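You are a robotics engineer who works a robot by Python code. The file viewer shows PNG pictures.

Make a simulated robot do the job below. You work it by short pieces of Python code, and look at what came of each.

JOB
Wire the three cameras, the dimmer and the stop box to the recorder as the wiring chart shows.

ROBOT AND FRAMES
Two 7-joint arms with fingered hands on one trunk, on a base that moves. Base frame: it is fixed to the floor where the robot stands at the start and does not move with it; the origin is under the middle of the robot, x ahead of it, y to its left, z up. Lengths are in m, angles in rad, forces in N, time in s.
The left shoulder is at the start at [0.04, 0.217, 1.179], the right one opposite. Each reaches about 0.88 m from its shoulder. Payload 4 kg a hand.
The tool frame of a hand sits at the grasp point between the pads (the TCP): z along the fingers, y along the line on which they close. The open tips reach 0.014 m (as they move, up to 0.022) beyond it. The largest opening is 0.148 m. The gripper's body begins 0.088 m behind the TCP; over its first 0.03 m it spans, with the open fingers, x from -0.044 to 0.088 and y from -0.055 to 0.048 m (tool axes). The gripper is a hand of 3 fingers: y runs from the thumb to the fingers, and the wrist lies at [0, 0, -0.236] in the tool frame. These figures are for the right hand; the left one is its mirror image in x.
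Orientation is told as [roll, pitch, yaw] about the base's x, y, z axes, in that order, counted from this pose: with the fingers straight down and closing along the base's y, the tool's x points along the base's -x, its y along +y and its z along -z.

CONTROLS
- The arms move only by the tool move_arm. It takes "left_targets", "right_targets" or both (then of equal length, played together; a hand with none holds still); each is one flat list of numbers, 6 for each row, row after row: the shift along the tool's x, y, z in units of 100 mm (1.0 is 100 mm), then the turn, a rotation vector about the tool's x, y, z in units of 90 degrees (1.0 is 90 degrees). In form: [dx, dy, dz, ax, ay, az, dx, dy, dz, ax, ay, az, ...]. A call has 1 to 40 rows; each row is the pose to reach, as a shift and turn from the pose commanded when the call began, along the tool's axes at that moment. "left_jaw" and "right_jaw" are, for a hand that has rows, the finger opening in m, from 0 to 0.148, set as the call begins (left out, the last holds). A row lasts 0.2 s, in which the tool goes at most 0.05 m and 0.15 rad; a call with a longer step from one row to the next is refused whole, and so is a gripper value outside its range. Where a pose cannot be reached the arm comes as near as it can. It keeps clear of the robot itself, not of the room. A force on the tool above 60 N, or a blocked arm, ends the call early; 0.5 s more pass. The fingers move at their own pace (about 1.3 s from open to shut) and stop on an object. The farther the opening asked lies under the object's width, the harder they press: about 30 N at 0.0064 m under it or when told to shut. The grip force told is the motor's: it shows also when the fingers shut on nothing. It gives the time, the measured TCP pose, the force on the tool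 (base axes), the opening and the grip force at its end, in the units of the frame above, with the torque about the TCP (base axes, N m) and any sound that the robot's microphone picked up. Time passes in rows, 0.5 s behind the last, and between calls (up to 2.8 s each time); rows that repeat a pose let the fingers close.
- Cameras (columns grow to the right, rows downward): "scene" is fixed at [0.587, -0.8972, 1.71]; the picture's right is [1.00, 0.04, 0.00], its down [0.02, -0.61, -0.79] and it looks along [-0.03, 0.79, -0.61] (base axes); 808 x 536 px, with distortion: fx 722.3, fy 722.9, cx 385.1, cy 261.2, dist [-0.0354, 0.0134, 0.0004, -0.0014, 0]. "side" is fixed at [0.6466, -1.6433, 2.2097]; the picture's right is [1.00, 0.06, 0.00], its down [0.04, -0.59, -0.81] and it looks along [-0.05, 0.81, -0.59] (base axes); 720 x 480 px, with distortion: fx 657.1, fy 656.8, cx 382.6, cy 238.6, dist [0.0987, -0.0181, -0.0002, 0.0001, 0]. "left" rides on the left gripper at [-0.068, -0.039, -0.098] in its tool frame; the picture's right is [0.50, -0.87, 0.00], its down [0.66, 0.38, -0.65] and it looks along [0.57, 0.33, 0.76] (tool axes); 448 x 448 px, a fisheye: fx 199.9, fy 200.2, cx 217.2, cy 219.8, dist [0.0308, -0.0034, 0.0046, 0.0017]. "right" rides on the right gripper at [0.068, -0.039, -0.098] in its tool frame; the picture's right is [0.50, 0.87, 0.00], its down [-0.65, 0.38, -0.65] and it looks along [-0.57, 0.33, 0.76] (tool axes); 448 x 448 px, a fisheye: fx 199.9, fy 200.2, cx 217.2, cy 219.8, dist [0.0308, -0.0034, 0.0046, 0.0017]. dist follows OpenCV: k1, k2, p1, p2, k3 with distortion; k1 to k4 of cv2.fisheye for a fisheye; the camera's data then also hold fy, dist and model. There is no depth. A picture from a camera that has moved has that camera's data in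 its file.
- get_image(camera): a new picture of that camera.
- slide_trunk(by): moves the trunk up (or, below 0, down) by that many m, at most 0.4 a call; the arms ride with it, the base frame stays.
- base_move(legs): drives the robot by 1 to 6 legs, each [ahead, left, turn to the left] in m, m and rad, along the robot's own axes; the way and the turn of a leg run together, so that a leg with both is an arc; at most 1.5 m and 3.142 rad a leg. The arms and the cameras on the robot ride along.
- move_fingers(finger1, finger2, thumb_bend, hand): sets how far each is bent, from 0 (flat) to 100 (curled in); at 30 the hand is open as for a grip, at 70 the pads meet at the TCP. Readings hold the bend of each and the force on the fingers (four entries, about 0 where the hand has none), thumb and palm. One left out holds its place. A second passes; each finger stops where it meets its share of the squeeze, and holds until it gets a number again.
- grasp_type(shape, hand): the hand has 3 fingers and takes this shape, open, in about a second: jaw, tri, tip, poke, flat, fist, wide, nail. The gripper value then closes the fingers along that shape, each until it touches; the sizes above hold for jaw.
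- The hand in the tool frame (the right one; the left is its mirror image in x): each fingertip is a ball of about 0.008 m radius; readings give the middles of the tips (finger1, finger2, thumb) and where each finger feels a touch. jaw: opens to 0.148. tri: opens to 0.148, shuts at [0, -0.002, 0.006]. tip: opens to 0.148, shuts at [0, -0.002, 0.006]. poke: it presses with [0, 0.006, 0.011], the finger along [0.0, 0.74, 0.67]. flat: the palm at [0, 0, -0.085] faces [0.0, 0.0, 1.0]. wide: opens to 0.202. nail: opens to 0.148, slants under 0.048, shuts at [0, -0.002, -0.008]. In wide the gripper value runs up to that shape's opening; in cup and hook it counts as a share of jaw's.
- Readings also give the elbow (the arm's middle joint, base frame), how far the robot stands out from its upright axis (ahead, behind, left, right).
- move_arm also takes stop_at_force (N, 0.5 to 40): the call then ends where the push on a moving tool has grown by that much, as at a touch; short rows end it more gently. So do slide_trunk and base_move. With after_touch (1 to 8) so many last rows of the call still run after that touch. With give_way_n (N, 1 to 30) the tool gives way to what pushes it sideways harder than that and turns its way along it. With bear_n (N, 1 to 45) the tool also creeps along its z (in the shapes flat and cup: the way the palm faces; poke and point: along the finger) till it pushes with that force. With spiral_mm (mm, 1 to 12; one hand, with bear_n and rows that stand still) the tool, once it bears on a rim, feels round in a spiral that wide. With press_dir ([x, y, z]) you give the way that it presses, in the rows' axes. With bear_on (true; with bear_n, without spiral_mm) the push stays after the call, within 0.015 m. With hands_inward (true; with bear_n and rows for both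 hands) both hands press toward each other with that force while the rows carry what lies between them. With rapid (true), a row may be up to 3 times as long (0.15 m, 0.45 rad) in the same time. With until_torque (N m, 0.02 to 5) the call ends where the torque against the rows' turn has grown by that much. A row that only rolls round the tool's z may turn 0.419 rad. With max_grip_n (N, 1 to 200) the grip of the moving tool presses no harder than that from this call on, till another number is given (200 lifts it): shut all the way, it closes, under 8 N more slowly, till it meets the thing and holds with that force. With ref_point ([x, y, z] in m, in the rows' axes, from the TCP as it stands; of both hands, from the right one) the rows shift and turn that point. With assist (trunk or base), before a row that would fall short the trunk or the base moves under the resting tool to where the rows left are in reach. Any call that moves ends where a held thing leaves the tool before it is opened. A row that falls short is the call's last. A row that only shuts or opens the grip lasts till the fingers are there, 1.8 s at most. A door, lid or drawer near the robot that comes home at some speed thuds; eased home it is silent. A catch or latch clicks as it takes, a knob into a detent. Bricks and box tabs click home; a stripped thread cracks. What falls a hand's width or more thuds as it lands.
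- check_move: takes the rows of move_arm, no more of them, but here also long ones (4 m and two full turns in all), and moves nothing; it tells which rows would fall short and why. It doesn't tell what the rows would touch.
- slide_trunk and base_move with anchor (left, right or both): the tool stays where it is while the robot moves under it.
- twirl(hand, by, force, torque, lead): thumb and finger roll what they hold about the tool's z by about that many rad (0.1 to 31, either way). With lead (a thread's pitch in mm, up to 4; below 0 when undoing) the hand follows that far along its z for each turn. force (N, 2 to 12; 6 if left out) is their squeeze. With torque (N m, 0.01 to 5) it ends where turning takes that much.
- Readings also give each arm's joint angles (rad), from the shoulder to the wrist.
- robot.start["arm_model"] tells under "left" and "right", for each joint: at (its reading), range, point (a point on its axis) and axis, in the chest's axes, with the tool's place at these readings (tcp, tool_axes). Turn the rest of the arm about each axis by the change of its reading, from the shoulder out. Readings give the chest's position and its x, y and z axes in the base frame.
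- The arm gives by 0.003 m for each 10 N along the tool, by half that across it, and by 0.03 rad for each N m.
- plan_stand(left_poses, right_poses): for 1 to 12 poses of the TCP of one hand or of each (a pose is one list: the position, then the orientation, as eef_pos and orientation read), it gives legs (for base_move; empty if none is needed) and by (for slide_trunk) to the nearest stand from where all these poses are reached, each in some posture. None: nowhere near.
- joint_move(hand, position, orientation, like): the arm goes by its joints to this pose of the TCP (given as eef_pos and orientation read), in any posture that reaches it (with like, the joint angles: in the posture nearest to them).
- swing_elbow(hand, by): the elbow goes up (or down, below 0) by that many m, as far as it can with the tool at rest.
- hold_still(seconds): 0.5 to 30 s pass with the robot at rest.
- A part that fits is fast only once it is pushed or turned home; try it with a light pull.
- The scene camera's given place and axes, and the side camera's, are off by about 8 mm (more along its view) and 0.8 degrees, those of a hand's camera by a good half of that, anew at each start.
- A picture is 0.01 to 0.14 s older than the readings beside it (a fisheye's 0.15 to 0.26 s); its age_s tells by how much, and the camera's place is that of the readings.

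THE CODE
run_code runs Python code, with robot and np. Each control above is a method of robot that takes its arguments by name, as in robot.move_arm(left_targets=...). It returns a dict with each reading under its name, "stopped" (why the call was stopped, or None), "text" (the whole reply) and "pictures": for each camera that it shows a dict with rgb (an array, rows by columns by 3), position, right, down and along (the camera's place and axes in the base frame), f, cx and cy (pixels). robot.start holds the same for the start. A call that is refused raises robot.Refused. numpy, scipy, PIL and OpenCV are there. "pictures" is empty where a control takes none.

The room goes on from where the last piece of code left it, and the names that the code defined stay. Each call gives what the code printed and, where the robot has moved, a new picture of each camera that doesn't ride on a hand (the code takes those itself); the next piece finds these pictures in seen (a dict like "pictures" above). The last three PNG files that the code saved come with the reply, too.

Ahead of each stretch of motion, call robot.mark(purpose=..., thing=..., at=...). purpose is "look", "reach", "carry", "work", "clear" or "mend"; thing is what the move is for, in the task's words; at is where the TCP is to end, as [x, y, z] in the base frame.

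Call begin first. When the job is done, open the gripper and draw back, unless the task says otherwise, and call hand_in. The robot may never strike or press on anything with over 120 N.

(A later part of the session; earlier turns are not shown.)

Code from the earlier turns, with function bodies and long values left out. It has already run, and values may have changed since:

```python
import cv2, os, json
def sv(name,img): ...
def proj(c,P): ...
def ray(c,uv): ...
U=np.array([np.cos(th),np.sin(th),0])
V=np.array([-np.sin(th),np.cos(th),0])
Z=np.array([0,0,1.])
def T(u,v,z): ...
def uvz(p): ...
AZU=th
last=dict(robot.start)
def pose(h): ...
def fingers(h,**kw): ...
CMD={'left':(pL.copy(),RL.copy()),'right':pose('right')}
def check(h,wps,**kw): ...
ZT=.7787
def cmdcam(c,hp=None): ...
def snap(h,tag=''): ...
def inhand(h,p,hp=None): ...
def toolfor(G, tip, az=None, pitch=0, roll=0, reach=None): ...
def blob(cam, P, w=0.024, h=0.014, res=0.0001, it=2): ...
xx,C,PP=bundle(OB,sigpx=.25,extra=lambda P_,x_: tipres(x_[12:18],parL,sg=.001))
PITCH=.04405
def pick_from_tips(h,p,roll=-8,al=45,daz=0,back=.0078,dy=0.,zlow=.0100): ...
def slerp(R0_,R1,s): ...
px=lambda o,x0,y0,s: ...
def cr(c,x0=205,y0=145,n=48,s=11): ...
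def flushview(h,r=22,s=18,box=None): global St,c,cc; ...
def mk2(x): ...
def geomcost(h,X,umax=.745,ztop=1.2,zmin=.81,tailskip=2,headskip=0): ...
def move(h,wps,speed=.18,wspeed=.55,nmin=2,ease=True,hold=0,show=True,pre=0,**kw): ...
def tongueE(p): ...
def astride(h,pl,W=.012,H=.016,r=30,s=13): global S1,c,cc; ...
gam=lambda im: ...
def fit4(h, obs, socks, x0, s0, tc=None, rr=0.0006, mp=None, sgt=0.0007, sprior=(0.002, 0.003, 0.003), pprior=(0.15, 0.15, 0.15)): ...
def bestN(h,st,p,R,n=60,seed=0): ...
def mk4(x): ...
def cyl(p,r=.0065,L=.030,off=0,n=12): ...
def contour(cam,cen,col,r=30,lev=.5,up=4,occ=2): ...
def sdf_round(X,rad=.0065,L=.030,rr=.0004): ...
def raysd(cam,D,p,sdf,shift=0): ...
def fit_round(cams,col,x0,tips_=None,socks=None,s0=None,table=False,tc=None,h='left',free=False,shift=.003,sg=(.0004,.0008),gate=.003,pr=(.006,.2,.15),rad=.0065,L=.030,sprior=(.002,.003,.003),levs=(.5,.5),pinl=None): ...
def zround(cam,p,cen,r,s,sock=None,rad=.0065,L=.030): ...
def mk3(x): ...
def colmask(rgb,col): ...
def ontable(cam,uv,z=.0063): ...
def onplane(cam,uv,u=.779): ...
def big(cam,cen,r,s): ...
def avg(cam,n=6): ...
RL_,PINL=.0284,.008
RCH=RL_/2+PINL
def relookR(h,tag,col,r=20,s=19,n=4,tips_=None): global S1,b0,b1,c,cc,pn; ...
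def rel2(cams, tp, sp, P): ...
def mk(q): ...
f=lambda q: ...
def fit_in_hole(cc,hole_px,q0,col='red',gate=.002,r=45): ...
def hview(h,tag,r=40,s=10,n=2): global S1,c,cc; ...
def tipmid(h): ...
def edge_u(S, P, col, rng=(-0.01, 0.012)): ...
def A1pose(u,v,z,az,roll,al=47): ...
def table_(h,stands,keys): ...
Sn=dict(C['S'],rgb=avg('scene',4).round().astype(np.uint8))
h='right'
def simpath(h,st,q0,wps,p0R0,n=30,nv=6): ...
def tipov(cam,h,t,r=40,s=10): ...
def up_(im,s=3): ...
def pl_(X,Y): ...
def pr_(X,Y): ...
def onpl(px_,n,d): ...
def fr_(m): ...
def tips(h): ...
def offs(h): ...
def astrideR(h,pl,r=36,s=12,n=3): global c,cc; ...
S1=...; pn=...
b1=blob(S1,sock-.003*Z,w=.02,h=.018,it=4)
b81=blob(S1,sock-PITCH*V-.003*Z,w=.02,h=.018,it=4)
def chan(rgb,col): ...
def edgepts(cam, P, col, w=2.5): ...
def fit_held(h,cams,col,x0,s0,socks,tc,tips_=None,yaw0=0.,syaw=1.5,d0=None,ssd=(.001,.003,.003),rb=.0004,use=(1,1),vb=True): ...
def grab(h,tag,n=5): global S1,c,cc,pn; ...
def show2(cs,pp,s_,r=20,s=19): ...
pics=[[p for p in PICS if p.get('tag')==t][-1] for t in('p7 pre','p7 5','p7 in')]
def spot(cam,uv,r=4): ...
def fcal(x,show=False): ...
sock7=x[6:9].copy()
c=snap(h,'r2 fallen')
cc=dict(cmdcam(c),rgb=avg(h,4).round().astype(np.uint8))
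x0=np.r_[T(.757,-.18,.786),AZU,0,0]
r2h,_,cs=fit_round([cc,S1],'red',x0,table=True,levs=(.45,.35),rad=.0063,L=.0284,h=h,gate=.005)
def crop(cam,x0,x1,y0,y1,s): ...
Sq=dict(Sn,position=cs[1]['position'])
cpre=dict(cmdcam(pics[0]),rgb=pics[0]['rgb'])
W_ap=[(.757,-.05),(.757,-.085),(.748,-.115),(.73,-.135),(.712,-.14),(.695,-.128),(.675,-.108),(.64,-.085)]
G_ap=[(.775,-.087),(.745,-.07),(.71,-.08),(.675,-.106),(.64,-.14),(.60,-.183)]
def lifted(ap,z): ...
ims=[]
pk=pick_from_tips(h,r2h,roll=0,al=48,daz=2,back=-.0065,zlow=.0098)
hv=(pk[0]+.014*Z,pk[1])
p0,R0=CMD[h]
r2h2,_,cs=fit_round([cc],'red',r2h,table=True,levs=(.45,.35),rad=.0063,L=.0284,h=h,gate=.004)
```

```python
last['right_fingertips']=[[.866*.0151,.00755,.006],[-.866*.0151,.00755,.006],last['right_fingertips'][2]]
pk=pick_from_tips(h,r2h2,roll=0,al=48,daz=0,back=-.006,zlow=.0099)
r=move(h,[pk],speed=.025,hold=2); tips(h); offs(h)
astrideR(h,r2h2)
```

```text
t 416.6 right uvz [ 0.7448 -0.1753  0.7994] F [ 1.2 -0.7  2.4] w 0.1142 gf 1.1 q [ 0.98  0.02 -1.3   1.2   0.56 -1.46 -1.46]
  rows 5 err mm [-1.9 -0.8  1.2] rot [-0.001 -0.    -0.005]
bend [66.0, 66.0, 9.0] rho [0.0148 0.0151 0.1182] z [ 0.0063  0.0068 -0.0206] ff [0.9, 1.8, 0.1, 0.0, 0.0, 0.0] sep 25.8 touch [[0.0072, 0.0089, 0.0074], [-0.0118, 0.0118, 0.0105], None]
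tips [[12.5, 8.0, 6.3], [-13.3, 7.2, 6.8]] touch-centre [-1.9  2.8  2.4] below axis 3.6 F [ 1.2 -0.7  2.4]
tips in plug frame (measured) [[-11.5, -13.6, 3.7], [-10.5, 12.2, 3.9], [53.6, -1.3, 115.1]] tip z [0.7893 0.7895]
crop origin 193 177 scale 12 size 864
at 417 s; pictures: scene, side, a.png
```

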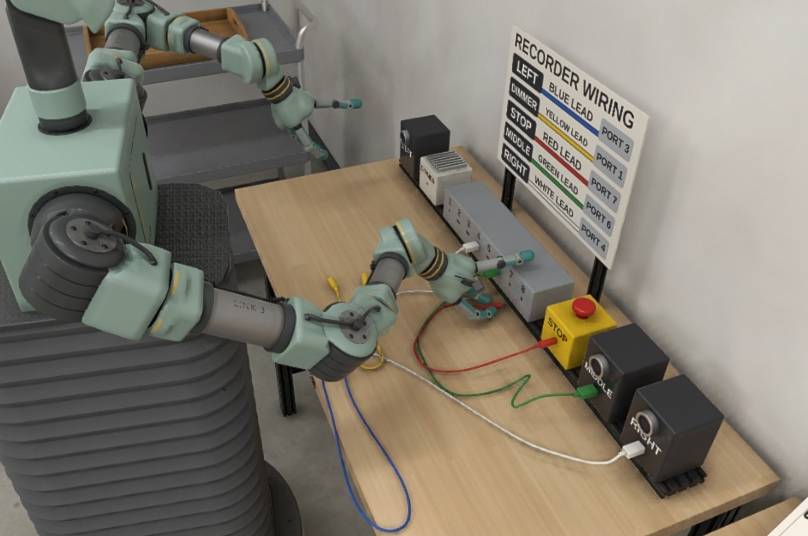

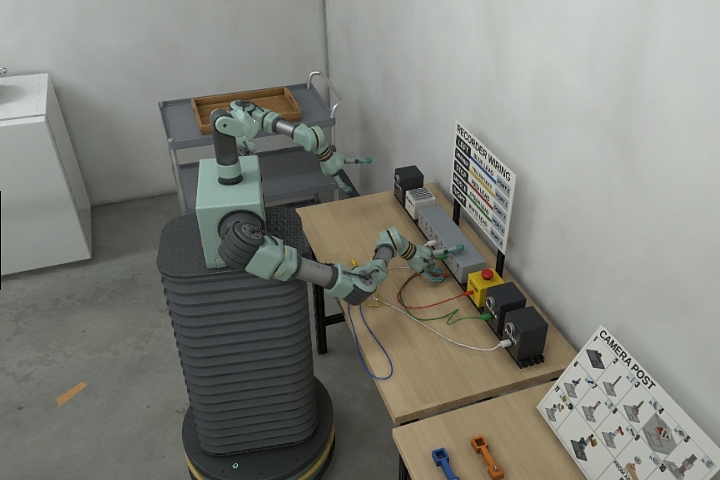

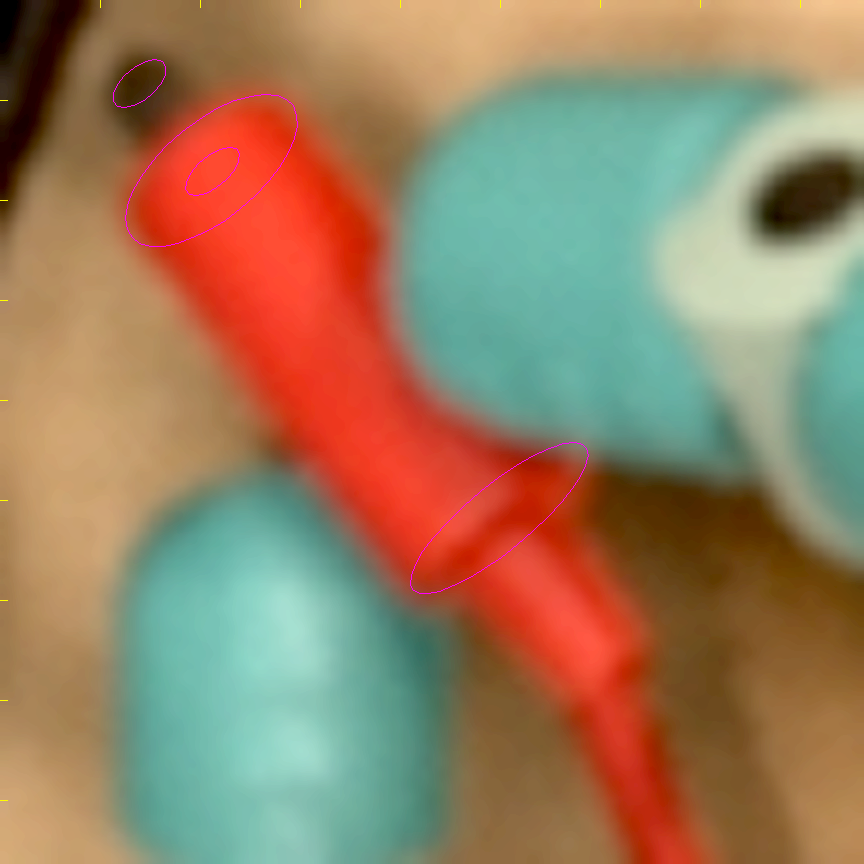

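```python
p0,R0=CMD[h]
r=move(h,[(p0+.0013*Z,R0)],speed=.01); tips(h); offs(h)
if max(last['right_finger forces'][:2])<1.3:
    r=fingers(h,finger1=69,finger2=69); offs(h)
astrideR(h,r2h2)
```

```text
t 417.7 right uvz [ 0.745  -0.1751  0.7996] F [-0.2 -1.4  0.3] w 0.1141 gf 0.3 q [ 0.98  0.02 -1.3   1.2   0.56 -1.46 -1.46]
  rows 2 err mm [-1.6 -0.5  0.1] rot [-0.003  0.002 -0.006]
bend [66.0, 66.0, 11.0] rho [0.0146 0.0149 0.1182] z [ 0.0055  0.0074 -0.0206] ff [0.4, 0.9, 0.0, 0.0, 0.0, 0.0] sep 25.9 touch [[0.0069, 0.008, 0.0065], [-0.0067, 0.0094, 0.0111], None]
tips [[13.1, 6.4, 5.5], [-12.7, 7.8, 7.4]] touch-centre [-0.1  1.6  2.4] below axis 2.8 F [-0.2 -1.4  0.3]
bend [65.0, 67.0, 11.0] rho [0.0151 0.0129 0.1182] z [ 0.0091  0.0085 -0.0206] ff [6.7, 5.8, 0.0, 0.1, 0.0, 0.1] sep 24.6 touch [[0.0069, 0.0085, 0.0116], [-0.0048, 0.0079, 0.0099], None]
tips [[13.2, 7.3, 9.1], [-11.4, 6.1, 8.5]] touch-centre [0.2 1.5 1.9] below axis 2.4 F [0.3 0.5 1.7]
tips in plug frame (measured) [[-9.3, -12.8, 3.1], [-8.8, 11.8, 4.4], [53.3, 0.1, 115.9]] tip z [0.7887 0.79  ]
crop origin 194 177 scale 12 size 864
at 419 s; pictures: scene, side, a.png
```

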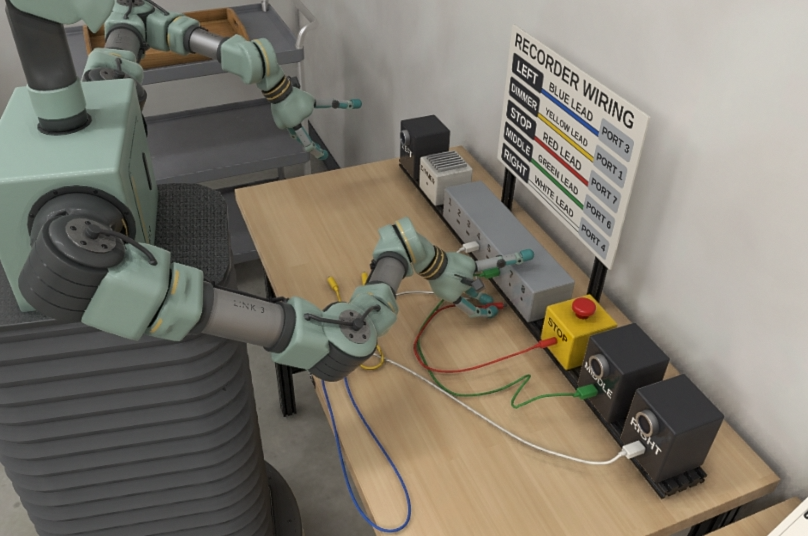

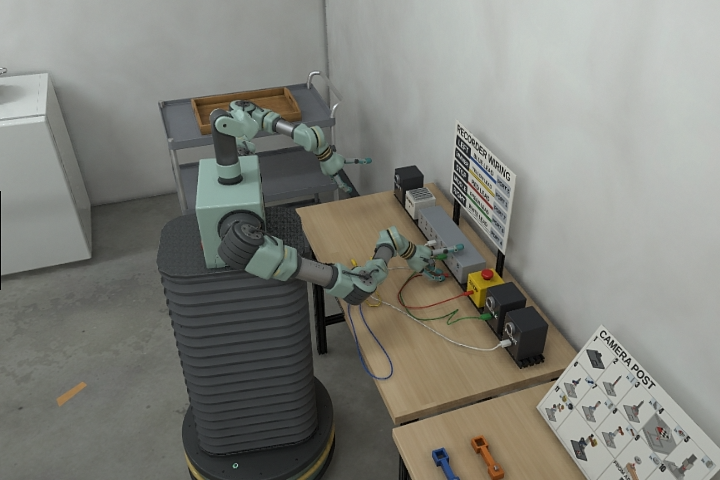

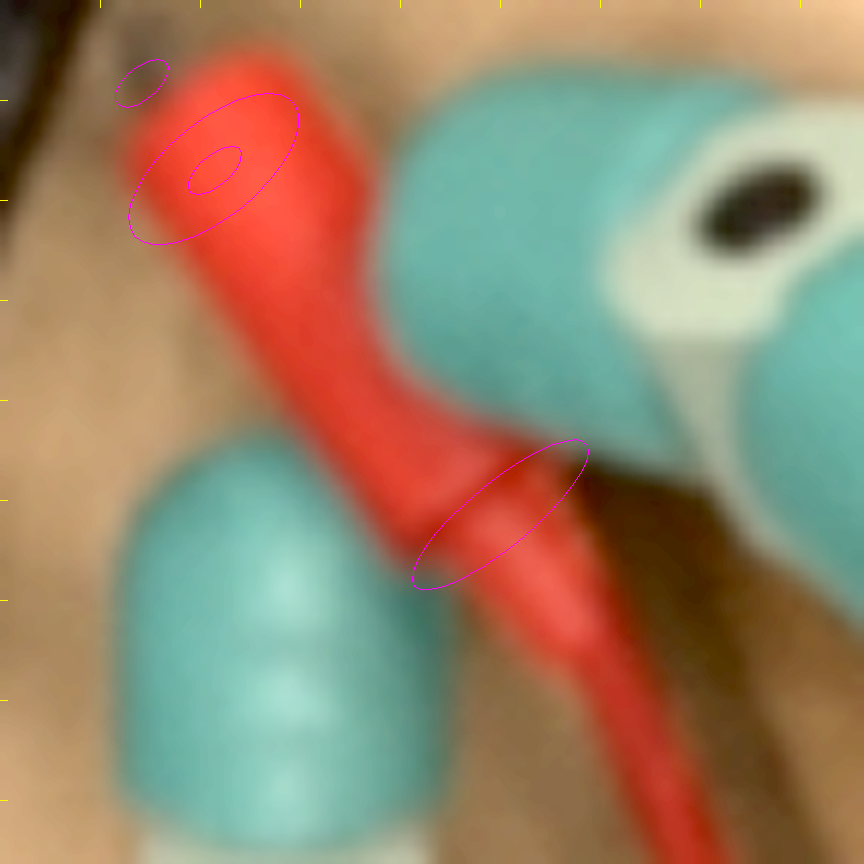

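```python
tc=last['right_touch'][:2]
pp,_,cs=fit_round([cc],'red',r2h2+np.r_[.002*U,0,0,0],table=True,tc=None,levs=(.45,.35),rad=.0063,L=.0284,h=h)
G=inhand(h,pp); RL=np.radians(-12); sock=sock7.copy()
pre=toolfor(G,sock-.015*U,roll=RL,reach=RCH); p0,R0=CMD[h]
wp=[(p0+T(-.006,-.002,.012),R0),(pre[0]+T(-.003,-.003,-.012),slerp(R0,pre[1],.75)),pre]
txt=check(h,wp,speed=.04,wspeed=.3); print(uvz(pre[0]),txt[:100]); print(check(h,wp+[(pre[0]+T(.035,.003,.009),pre[1])],speed=.04)[:200])
if txt.startswith('every row'):
    robot.mark(purpose='carry',thing='red lead plug to port 7',at=[float(a) for a in pre[0]])
    r=move(h,wp,speed=.04,wspeed=.3,hold=3); tips(h); offs(h)
    grab(h,'p7 pre2'); cen=pn[:3]+.018*U
    sv('a.png',np.hstack([zround(cc,pn,cen,50,8,sock=sock,rad=.0063,L=RL_),zround(S1,pn,cen,50,8,sock=sock,rad=.0063,L=RL_)]))
```

```text
centre [ 0.7575 -0.1782  0.7864] az -14.4 pitch -0.2 rad 6.30 L 28.4 pts [167] rms 0.34 sd [0.5 0.7 0.9] [0.8 1. ] shift []
[ 0.7315 -0.1751  0.8468] every row is in reach
right fingertips at the last pose, as now bent (base frame): [[0.748, 0.118, 0
every row is in reach
right fingertips at the last pose, as now bent (base frame): [[0.778, 0.135, 0.847], [0.767, 0.156, 0.843], [0.818, 0.196, 0.954]]
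t 421.0 right uvz [ 0.7288 -0.1747  0.8476] F [-0.7 -0.4 -0.6] w 0.1139 gf 5.1 q [ 1.06  0.11 -1.35  1.41  0.71 -1.59 -1.69]
  rows 11 err mm [-2.7  0.4  0.8] rot [-0.006 -0.002 -0.003]
bend [65.0, 67.0, 12.0] rho [0.0151 0.0129 0.1182] z [ 0.0091  0.0085 -0.0206] ff [5.5, 5.8, 0.0, 0.0, 0.1, 0.0] sep 24.6 touch [[0.0077, 0.0081, 0.0107], [-0.0049, 0.0082, 0.0087], None]
tips [[13.2, 7.3, 9.1], [-11.4, 6.1, 8.5]] touch-centre [0.5 1.5 0.9] below axis 1.7 F [-0.7 -0.4 -0.6]
crop origin 158 133 scale 8 size 800 
crop origin 450 235 scale 8 size 800
at 421 s; pictures: scene, side, a.png
```

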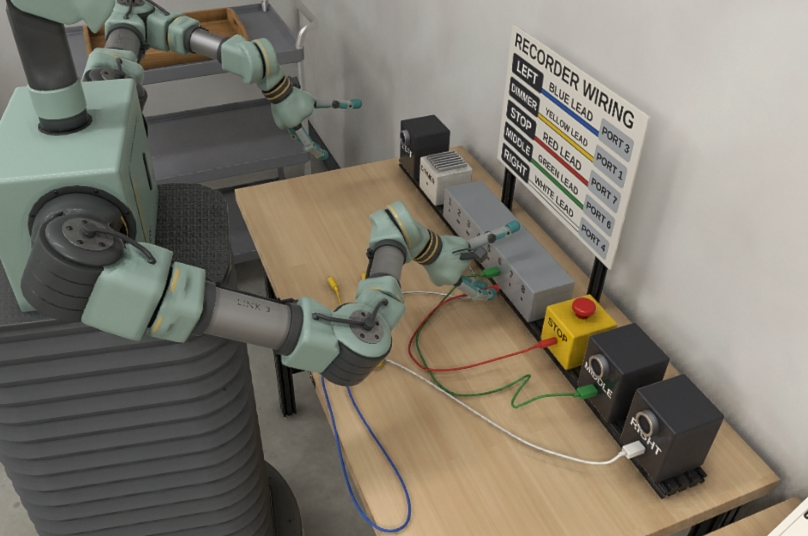

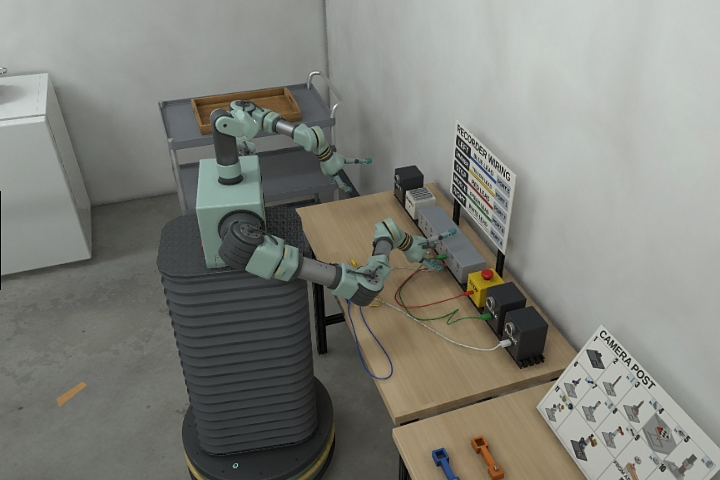

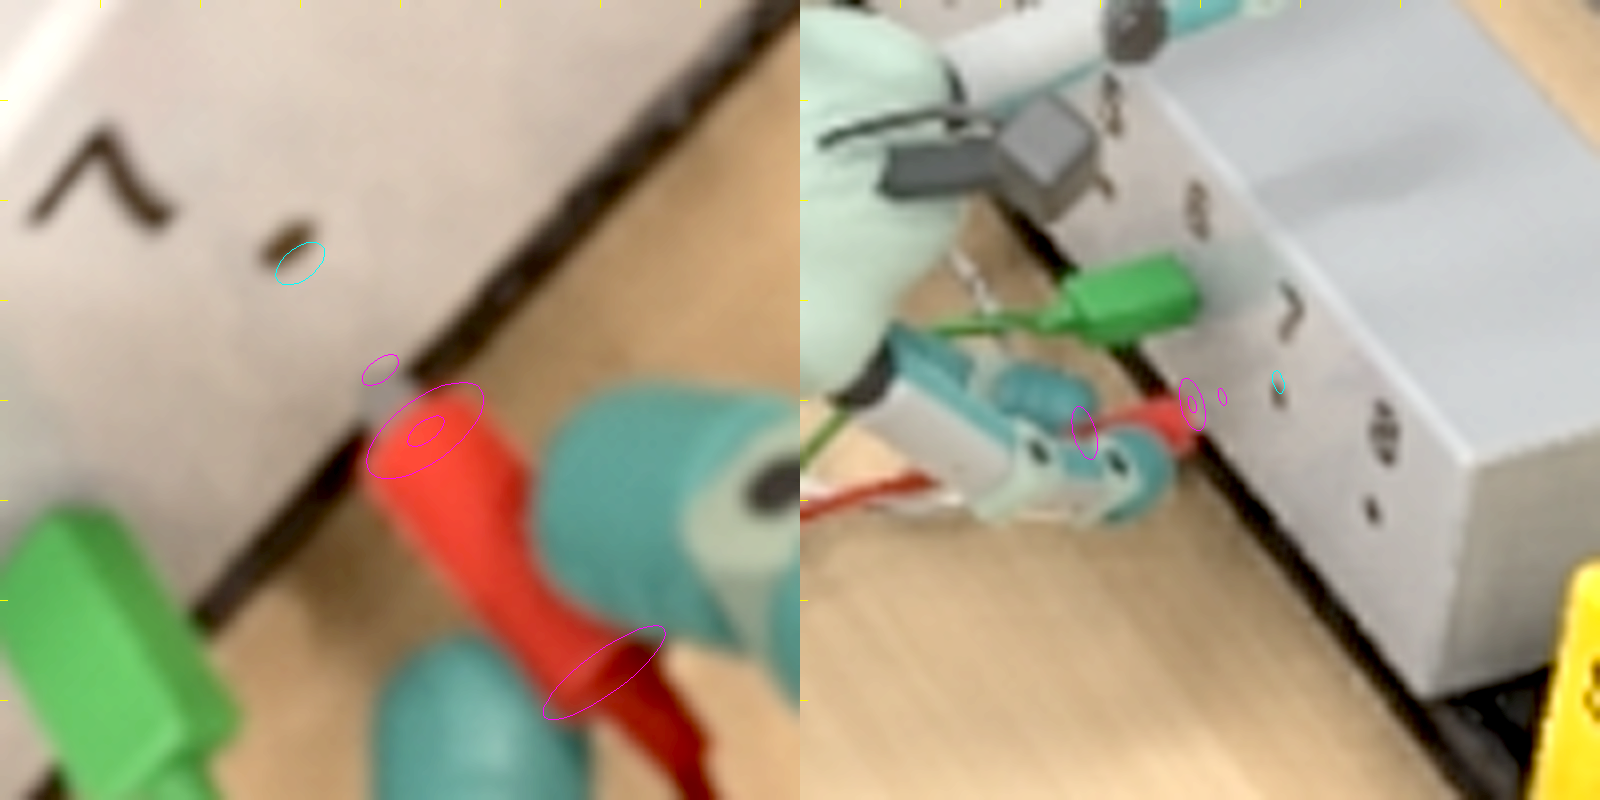

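```python
def rowobs(cam,s0,target,ks):
    o={}
    for k in ks:
        P=s0-(k-target)*PITCH*V; o[-(k-target)*PITCH]=spot(cam,blob(cam,P,w=(.014 if k in(8,7,1) else .028),h=.014,it=4)[0],r=5)
    return o
tc=last['right_touch'][:2]; s0=sock7-.8*(pose(h)[0]-CMD[h][0])
oh=rowobs(cc,s0,7,(7,8)); print({k:(v-proj(cc,s0+k*V)[0]).round(1) for k,v in oh.items()})
SK=[oh,{0:b1[0],-PITCH:b81[0]}]
for use,tc_ in(((1,0),tc),((1,1),None),((1,1),tc)):
    pp,s_,cs=fit_held(h,[cc,S1],'red',pn,s0,SK,tc_,syaw=8,use=use,ssd=(.0012,.0012,.0012),d0=.0018)
show2(cs,pp,s_,r=26,s=14)
```

```text
{0.0: array([-1. , -0.4]), -0.04405: array([-1. , -0.7])}
centre [ 0.7427 -0.1783  0.8339] az 3.0 pitch 1.4 edge bias [-0.06  0.  ] pts [120, 0] rms 0.22 shift [-2.1 -1.8 -3.7] last res [ 0.4 -0.7  0.1]
tip-sock [-17.9   1.7   0.3] sd [0.8 0.7 1.7] sock [ 0.7827 -0.1788  0.8342]
centre [ 0.743  -0.178   0.8331] az 3.1 pitch 0.9 edge bias [-0.02 -0.03] pts [119, 30] rms 0.20 shift [-2.  -1.8 -3.8] last res [0.4 0.1 0.6]
tip-sock [-17.5   2.   -0.7] sd [0.9 0.9 1.8] sock [ 0.7827 -0.1788  0.8342]
centre [ 0.7428 -0.1782  0.8336] az 3.2 pitch 0.7 edge bias [-0.03 -0.04] pts [119, 30] rms 0.21 shift [-2.  -1.8 -3.9] last res [ 0.6 -0.6  0. ]
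tip-sock [-17.7   1.9  -0.4] sd [0.6 0.7 1.5] sock [ 0.7827 -0.1788  0.8343]
crop origin 181 155 scale 14 size 728 
origin 181 155 1
crop origin 474 261 scale 14 size 728 
origin 474 261 1
at 421 s; pictures: a.png
```

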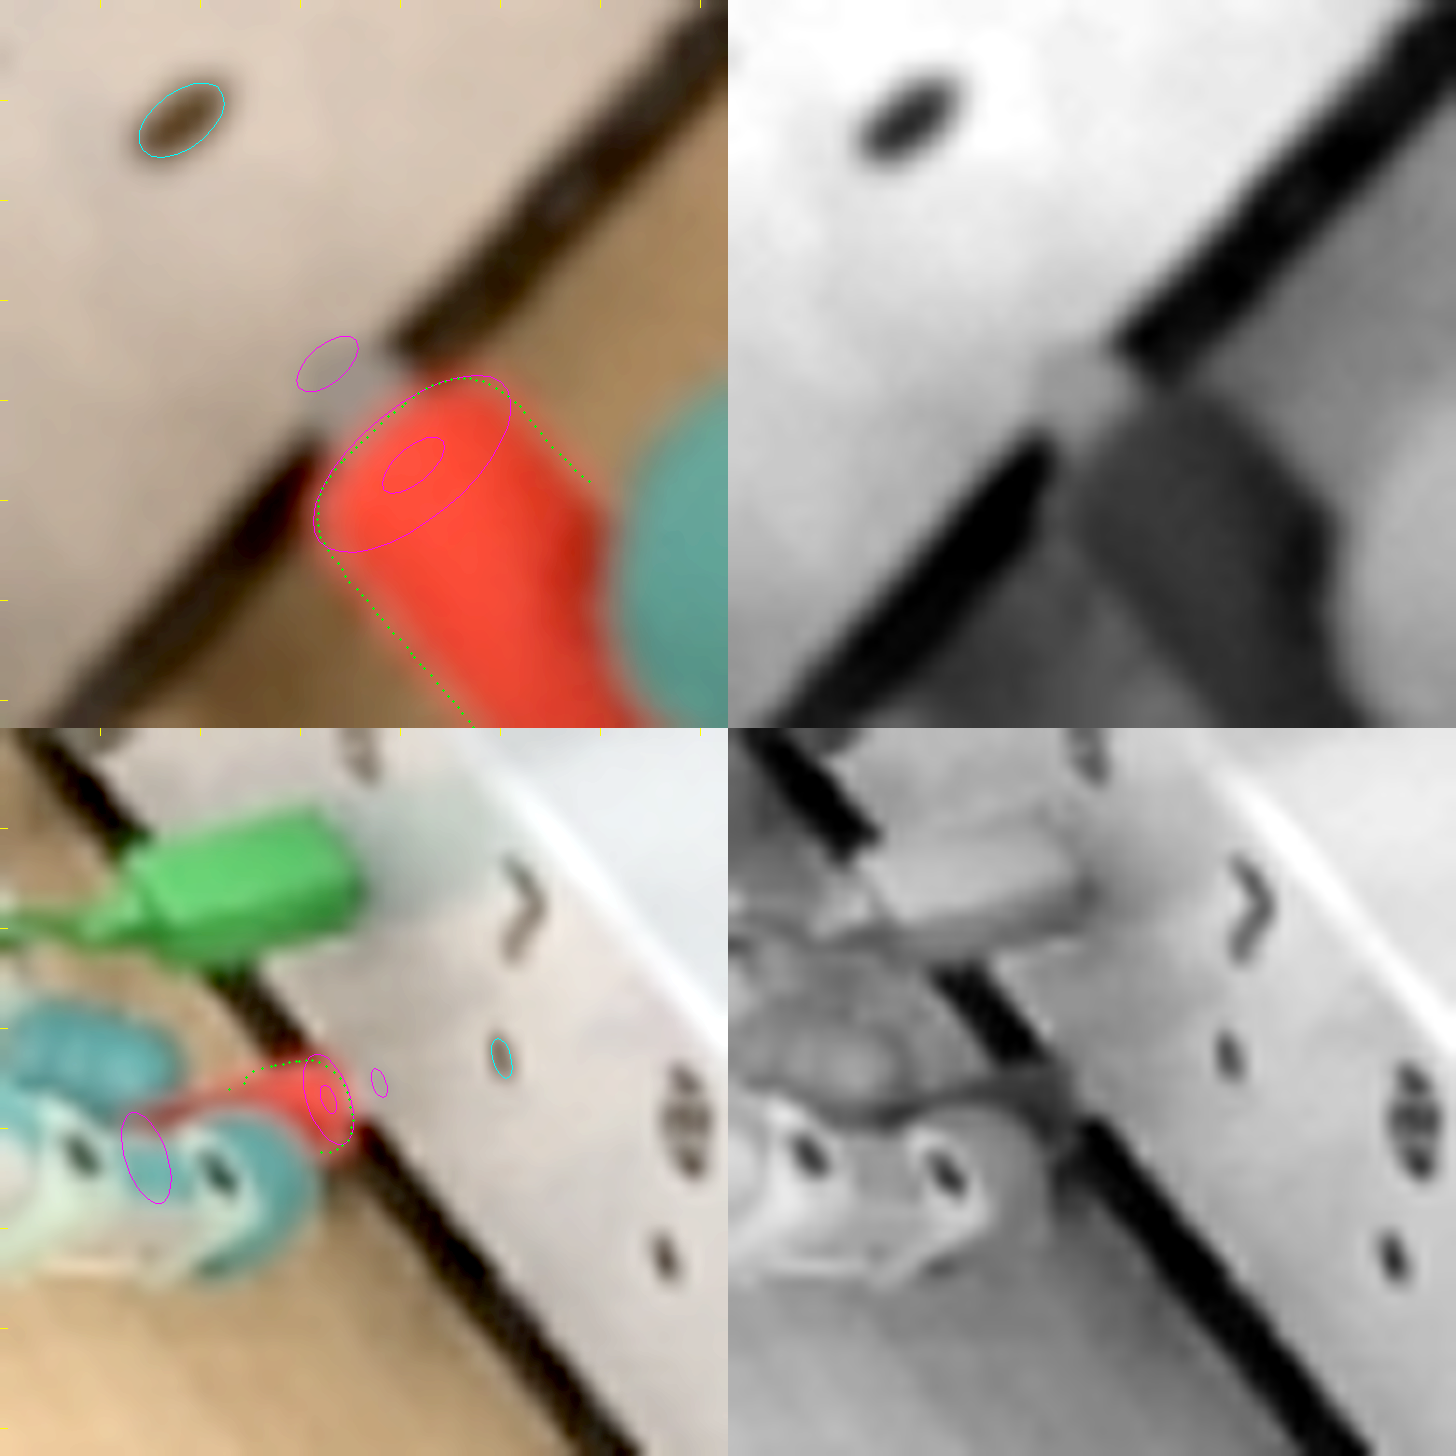

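```python
sock=s_.copy(); pp[5]=pn[5]; G=inhand(h,pp)
tg=toolfor(G,sock-.005*U,roll=RL,reach=RCH); print(uvz(tg[0]-CMD[h][0])*1e3)
e0=pose(h)[0]-CMD[h][0]
robot.mark(purpose='carry',thing='red lead plug to port 7',at=[float(a) for a in tg[0]])
r=move(h,[tg],speed=.02,hold=3); tips(h); offs(h)
grab(h,'p7 5b',n=8); tc=last['right_touch'][:2]; s0=sock-.6*(pose(h)[0]-CMD[h][0]-e0)
oh=rowobs(cc,s0,7,(7,8)); print({k:(v-proj(cc,s0+k*V)[0]).round(1) for k,v in oh.items()})
SK=[oh,{0:b1[0],-PITCH:b81[0]}]
for use,tc_ in(((1,0),tc),((1,1),None),((1,1),tc)):
    pp2,s2,cs2=fit_held(h,[cc,S1],'red',pn,s0,SK,tc_,syaw=8,use=use,ssd=(.0012,.0012,.0012),d0=.0018)
show2(cs2,pp2,s2,r=16,s=23)
```

```text
[12.9888  0.0152  0.8216]
t 422.5 right uvz [ 0.7423 -0.1754  0.847 ] F [-0.6  0.1 -0.2] w 0.114 gf 5.5 q [ 1.07  0.06 -1.33  1.32  0.72 -1.59 -1.68]
  rows 7 err mm [-2.2 -0.3 -0.6] rot [-0.002 -0.001  0.002]
bend [65.0, 67.0, 12.0] rho [0.0151 0.0129 0.1182] z [ 0.0091  0.0085 -0.0206] ff [5.4, 5.7, 0.0, 0.0, 0.0, 0.1] sep 24.6 touch [[0.0061, 0.0082, 0.0099], [-0.005, 0.0085, 0.0089], None]
tips [[13.2, 7.3, 9.1], [-11.4, 6.1, 8.5]] touch-centre [-0.3  1.6  0.6] below axis 1.6 F [-0.6  0.1 -0.2]
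{0.0: array([ 1.7, -0.8]), -0.04405: array([ 1.6, -0.6])}
centre [ 0.7553 -0.1787  0.8339] az 0.3 pitch 0.1 edge bias [-0.02  0.  ] pts [116, 0] rms 0.23 shift [-2.  -1.6 -3.2] last res [-0.  -0.1  0. ]
tip-sock [-4.7  0.9 -0.3] sd [0.7 0.7 1.9] sock [ 0.7823 -0.1794  0.8342]
centre [ 0.7554 -0.1787  0.8338] az 0.5 pitch -0.7 edge bias [-0.01 -0.11] pts [116, 23] rms 0.22 shift [-2.  -1.6 -3.4] last res [-0.1 -0.9 -0.7]
tip-sock [-4.6  0.9 -0.8] sd [0.9 0.8 1.9] sock [ 0.7822 -0.1794  0.8343]
centre [ 0.7554 -0.1786  0.8337] az 0.5 pitch -0.7 edge bias [-0.   -0.11] pts [116, 23] rms 0.22 shift [-2.  -1.6 -3.4] last res [ 0. -0. -0.]
tip-sock [-4.6  1.  -0.9] sd [0.6 0.7 1.6] sock [ 0.7822 -0.1794  0.8343]
crop origin 190 167 scale 23 size 736 
origin 190 167 1
crop origin 490 269 scale 23 size 736 
origin 490 269 1
at 423 s; pictures: scene, side, a.png
```

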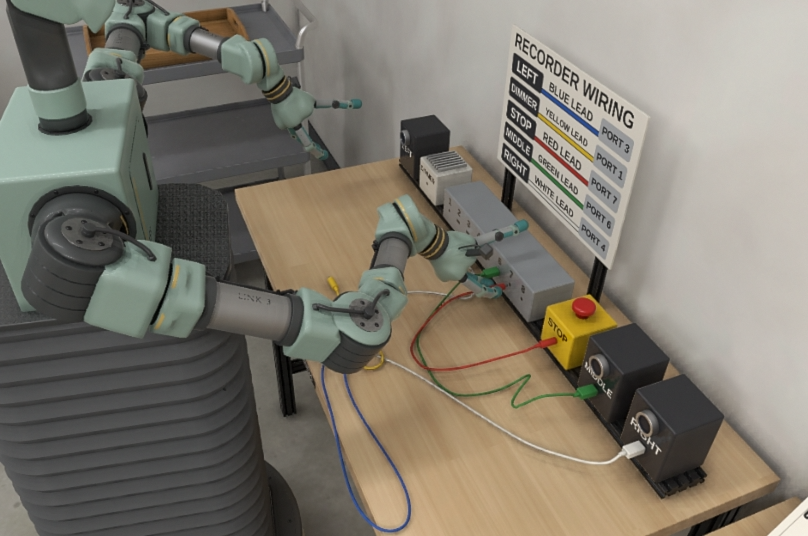

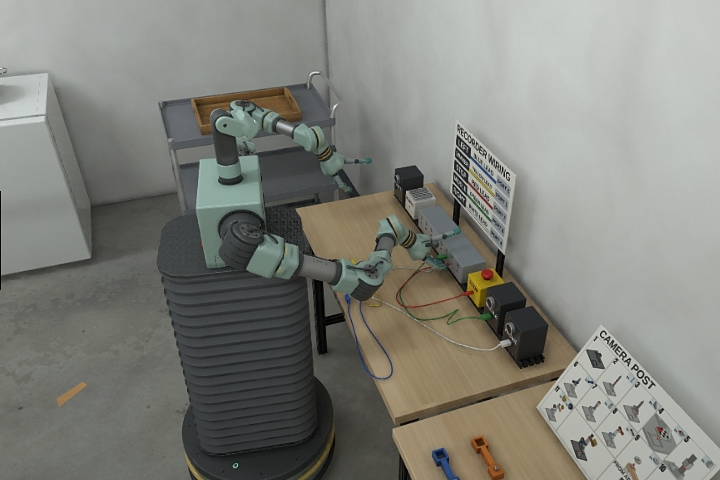

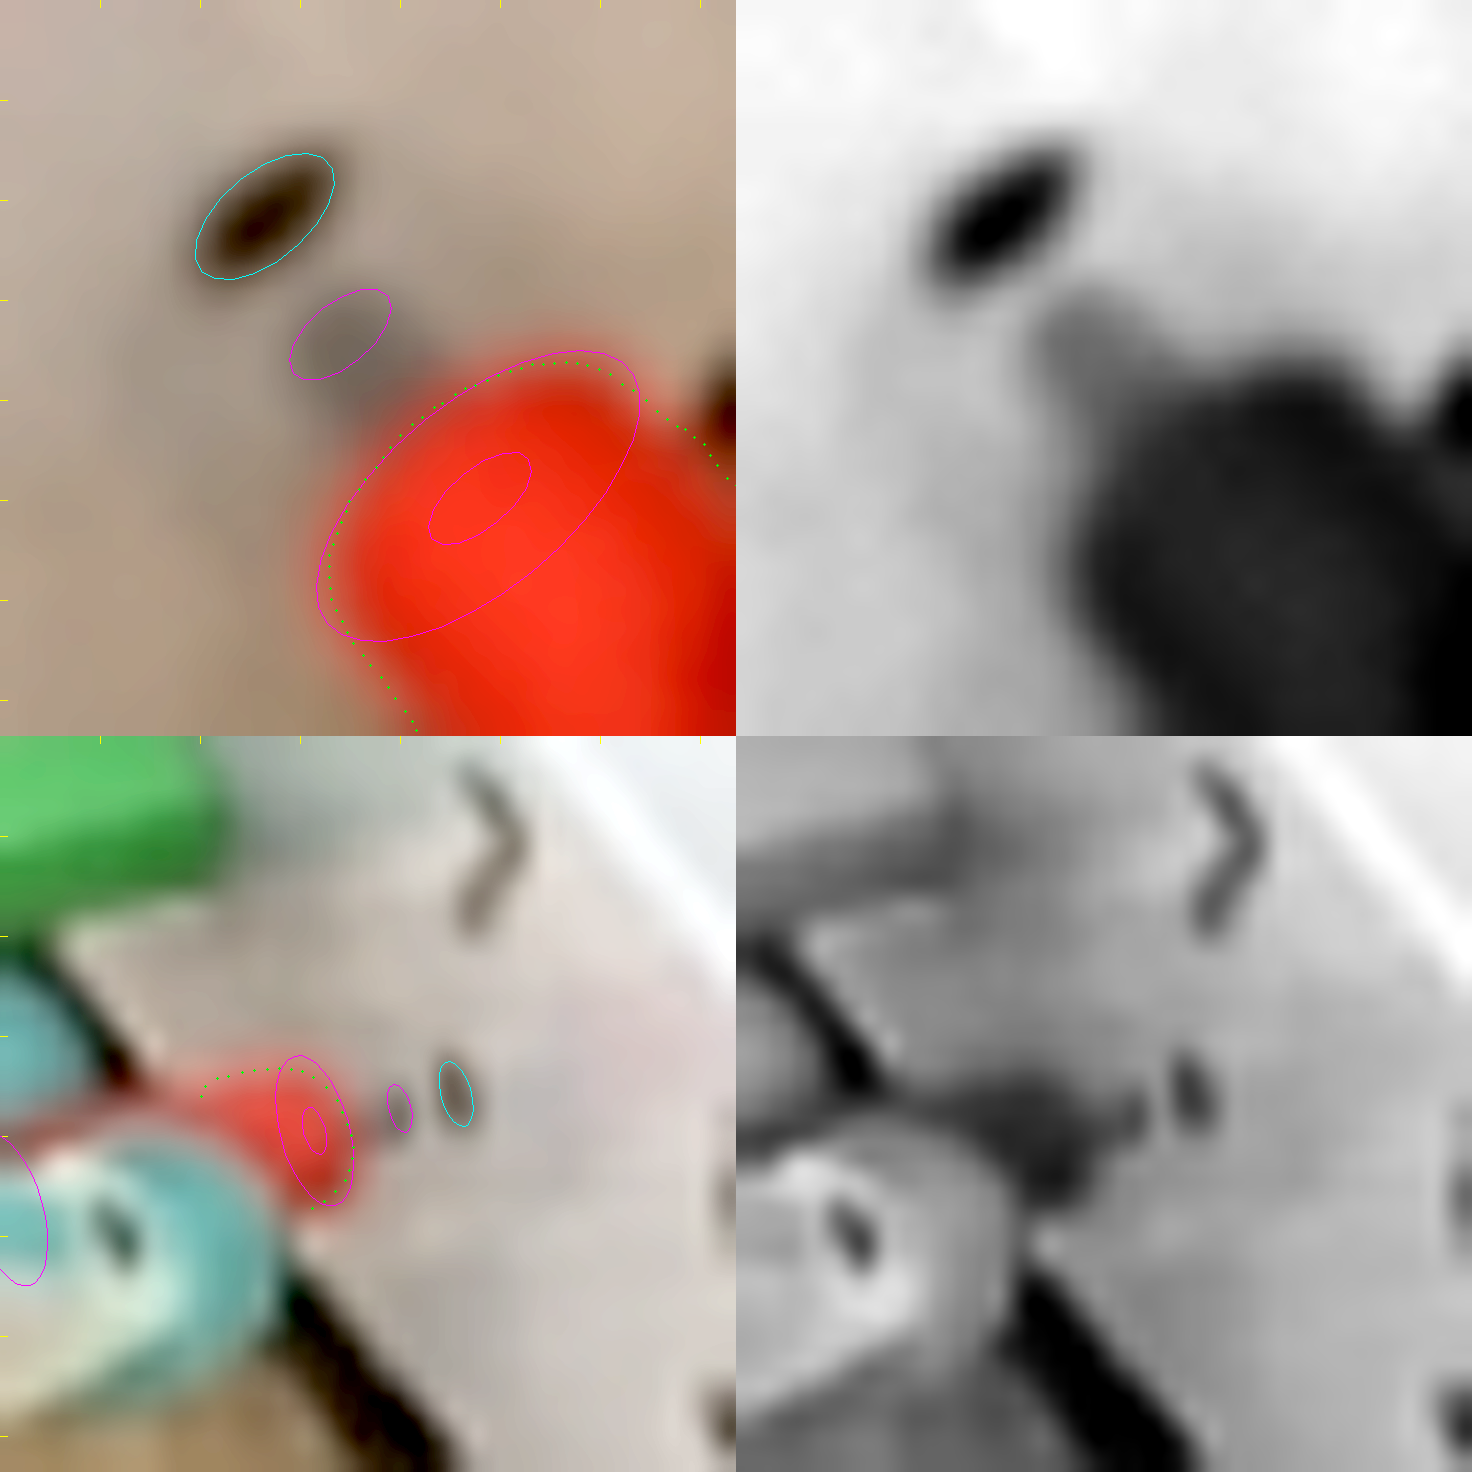

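```python
tp=[np.array([190+344/23-.5,167+335/23-.5]),np.array([490+399/23-.5,269+381/23-.5])]
hs=spot(S1,b1[0],r=2); print(hs,b1[0],oh[0.0])
x_=rel2([cc,S1],tp,[oh[0.0],b1[0]],sock-.003*U)
pp2,s2,cs2=fit_held(h,[cc,S1],'red',pn,s0,SK,tc,tips_=tp,syaw=8,ssd=(.0012,.0012,.0012),d0=.0018)
print(uvz(ray(cc,oh[0.0][None])[0]))
```

```text
[509.4825 284.0134] [509.3438 284.1063] [201.0751 175.8854]
tip-sock [-4.07  1.33 -1.95] sd [0.91 0.59 1.41] res [ 0.1  0.1  0.4 -0.3]
centre [ 0.7556 -0.1786  0.8335] az 0.7 pitch -1.7 edge bias [ 0.01 -0.09] pts [114, 23] rms 0.22 shift [-2.  -1.6 -3.5] last res [ 0.  -0.1 -0.1]
tip-sock [-4.4  1.1 -1.5] sd [0.5 0.4 1. ] sock [ 0.7822 -0.1794  0.8344]
[ 0.5231  0.2872 -0.8024]
at 423 s; pictures: none, as the robot has not moved
```

```python
p0,R0=CMD[h]; sock=s2.copy(); pp2[5]=pn[5]; G=inhand(h,pp2); e0=pose(h)[0]-CMD[h][0]; oh0=dict(oh)
robot.mark(purpose='work',thing='red lead plug into port 7',at=[float(a) for a in p0+T(.008,0,0)])
r=move(h,[(p0+T(.0030,-.00115,.0015),R0)],speed=.008,ease=False,hold=2); tips(h); offs(h)
grab(h,'p7 1b',n=8); tc=last['right_touch'][:2]; s0=sock-.5*(pose(h)[0]-CMD[h][0]-e0)
oh=rowobs(cc,s0,7,(8,)); print({k:(v-proj(cc,s0+k*V)[0]).round(1) for k,v in oh.items()})
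pp3,s3,cs3=fit_held(h,[cc,S1],'red',pn,s0,[oh,{0:b1[0],-PITCH:b81[0]}],tc,syaw=8,ssd=(.001,.001,.001),d0=.0018)
show2(cs3,pp3,s3,r=16,s=23)
```

```text
t 423.7 right uvz [ 0.7444 -0.1769  0.8472] F [ 0.6 -0.7  0.1] w 0.114 gf 5.1 q [ 1.08  0.06 -1.33  1.31  0.72 -1.58 -1.69]
  rows 5 err mm [-3.  -0.7 -1.9] rot [-0.002 -0.001  0.002]
bend [65.0, 67.0, 12.0] rho [0.0151 0.0129 0.1182] z [ 0.0091  0.0085 -0.0206] ff [5.3, 5.7, 0.0, 0.0, 0.0, 0.0] sep 24.6 touch [[0.0077, 0.0083, 0.0107], [-0.0052, 0.0075, 0.0079], None]
tips [[13.2, 7.3, 9.1], [-11.4, 6.1, 8.5]] touch-centre [0.4 1.2 0.5] below axis 1.2 F [ 0.6 -0.7  0.1]
{-0.04405: array([-0.3, -0. ])}
centre [ 0.7584 -0.1799  0.8354] az 1.3 pitch -2.4 edge bias [-0.03 -0.15] pts [111, 24] rms 0.24 shift [-2.2 -1.9 -4.5] last res [ 0.2 -0.1 -0.2]
tip-sock [-2.1 -0.2 -0.7] sd [0.6 0.7 1.6] sock [ 0.7827 -0.1791  0.8352]
crop origin 190 167 scale 23 size 736 
origin 190 167 1
crop origin 492 269 scale 23 size 736 
origin 492 269 1
at 424 s; pictures: scene, side, a.png
```

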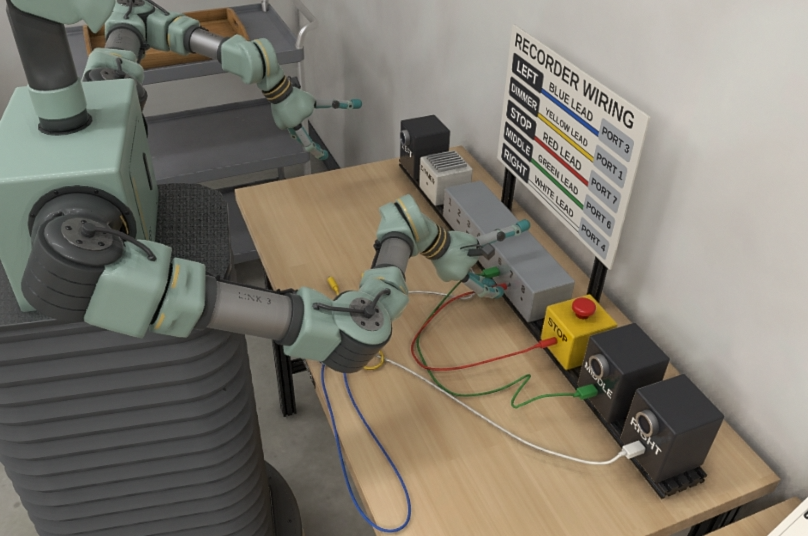

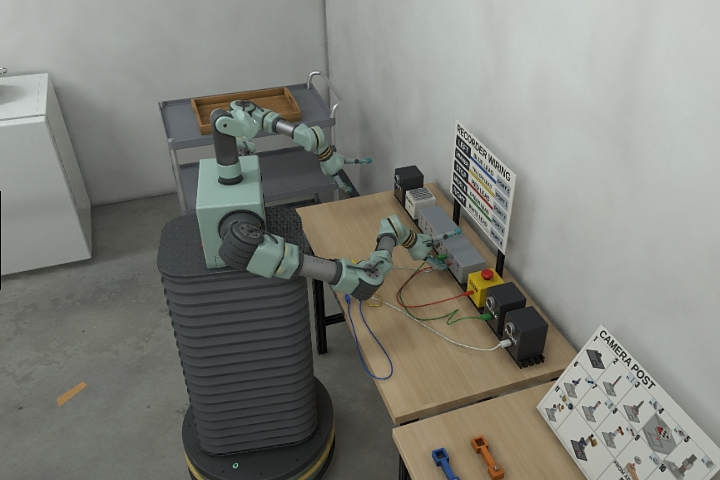

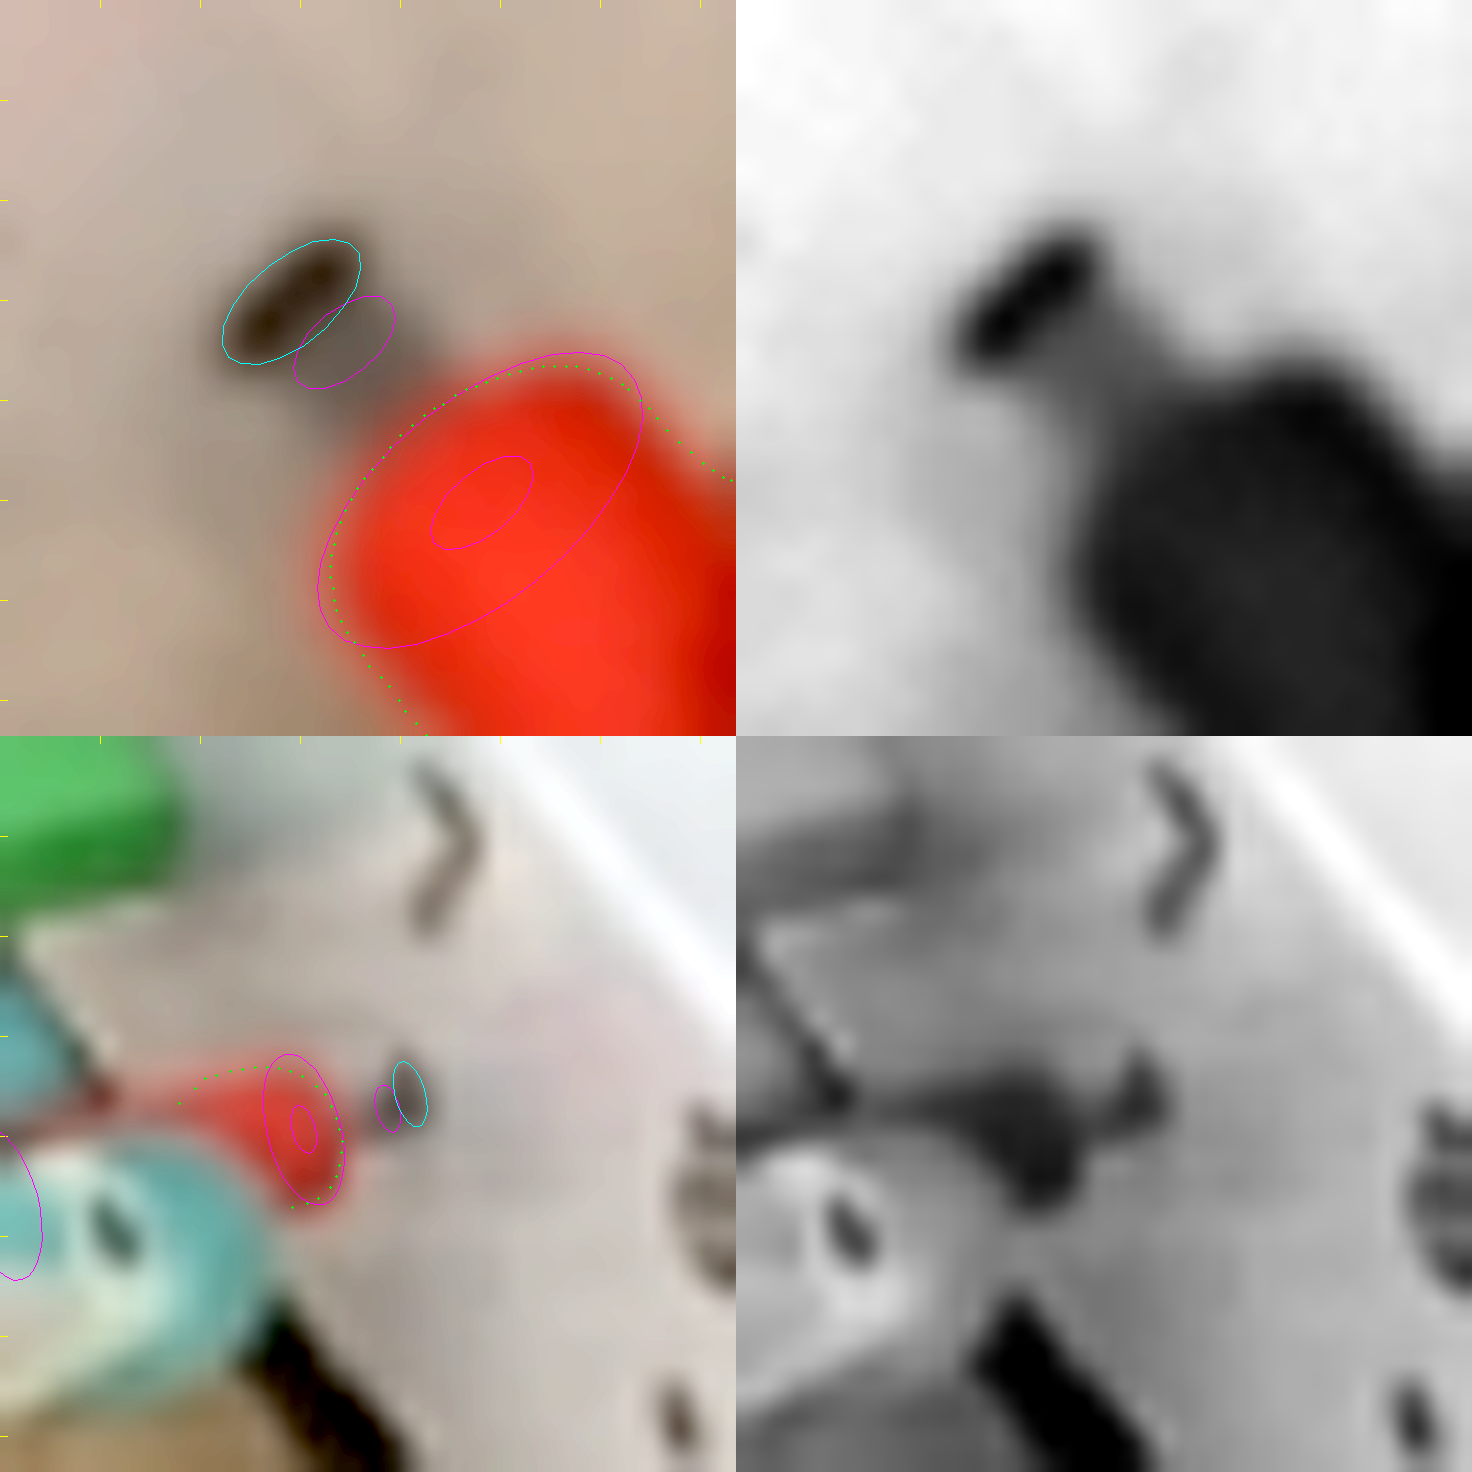

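```python
p0,R0=CMD[h]; e0=pose(h)[0]-CMD[h][0]; sock=s3.copy(); pp3[5]=pn[5]; G=inhand(h,pp3)
r=move(h,[(p0+T(.001,0,.0007),R0),(p0+T(.0045,0,.0008),R0)],speed=.006,ease=False,hold=3); tips(h); offs(h); tipmid(h)
grab(h,'p7 inb',n=6); tc=last['right_touch'][:2]; s0=sock-.5*(pose(h)[0]-CMD[h][0]-e0)
oh=rowobs(cc,s0,7,(8,)); print({k:(v-proj(cc,s0+k*V)[0]).round(1) for k,v in oh.items()})
pp4,s4,cs4=fit_held(h,[cc,S1],'red',pn,s0,[oh,{0:b1[0],-PITCH:b81[0]}],tc,syaw=8,ssd=(.001,.001,.001),d0=.0018)
show2(cs4,pp4,s4,r=16,s=23)
```

```text
t 425.2 right uvz [ 0.7477 -0.1755  0.8495] F [-3.7 -1.1  0.4] w 0.1147 gf 6.1 q [ 1.08  0.05 -1.33  1.29  0.72 -1.57 -1.7 ]
  rows 7 err mm [-4.3  0.7 -0.4] rot [-0.003  0.001 -0.   ]
bend [65.0, 67.0, 13.0] rho [0.0142 0.0125 0.1182] z [ 0.0099  0.0071 -0.0206] ff [6.2, 5.8, 0.1, 0.0, 0.0, 0.0] sep 21.6 touch [[0.0074, 0.0094, 0.0101], [-0.0046, 0.0105, 0.0092], None]
tips [[11.7, 8.0, 9.9], [-9.7, 7.9, 7.1]] touch-centre [0.4 2.  1.1] below axis 2.2 F [-3.7 -1.1  0.4]
tipmid [ 0.7484 -0.1789  0.8384] rel sock [-34.3   0.2   3.2] meanF [-3.7 -0.6  0. ]
{-0.04405: array([0.3, 0.1])}
centre [ 0.7612 -0.1809  0.8349] az 0.8 pitch 1.5 edge bias [-0.06 -0.07] pts [109, 20] rms 0.25 shift [-3.  -1.5 -3.3] last res [-0.5  0.2 -0. ]
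tip-sock [ 0.2 -0.6  1.2] sd [0.6 0.7 1.7] sock [ 0.7832 -0.1799  0.8343]
crop origin 193 167 scale 23 size 736 
origin 193 167 1
crop origin 493 268 scale 23 size 736 
origin 493 268 1
at 425 s; pictures: scene, side, a.png
```

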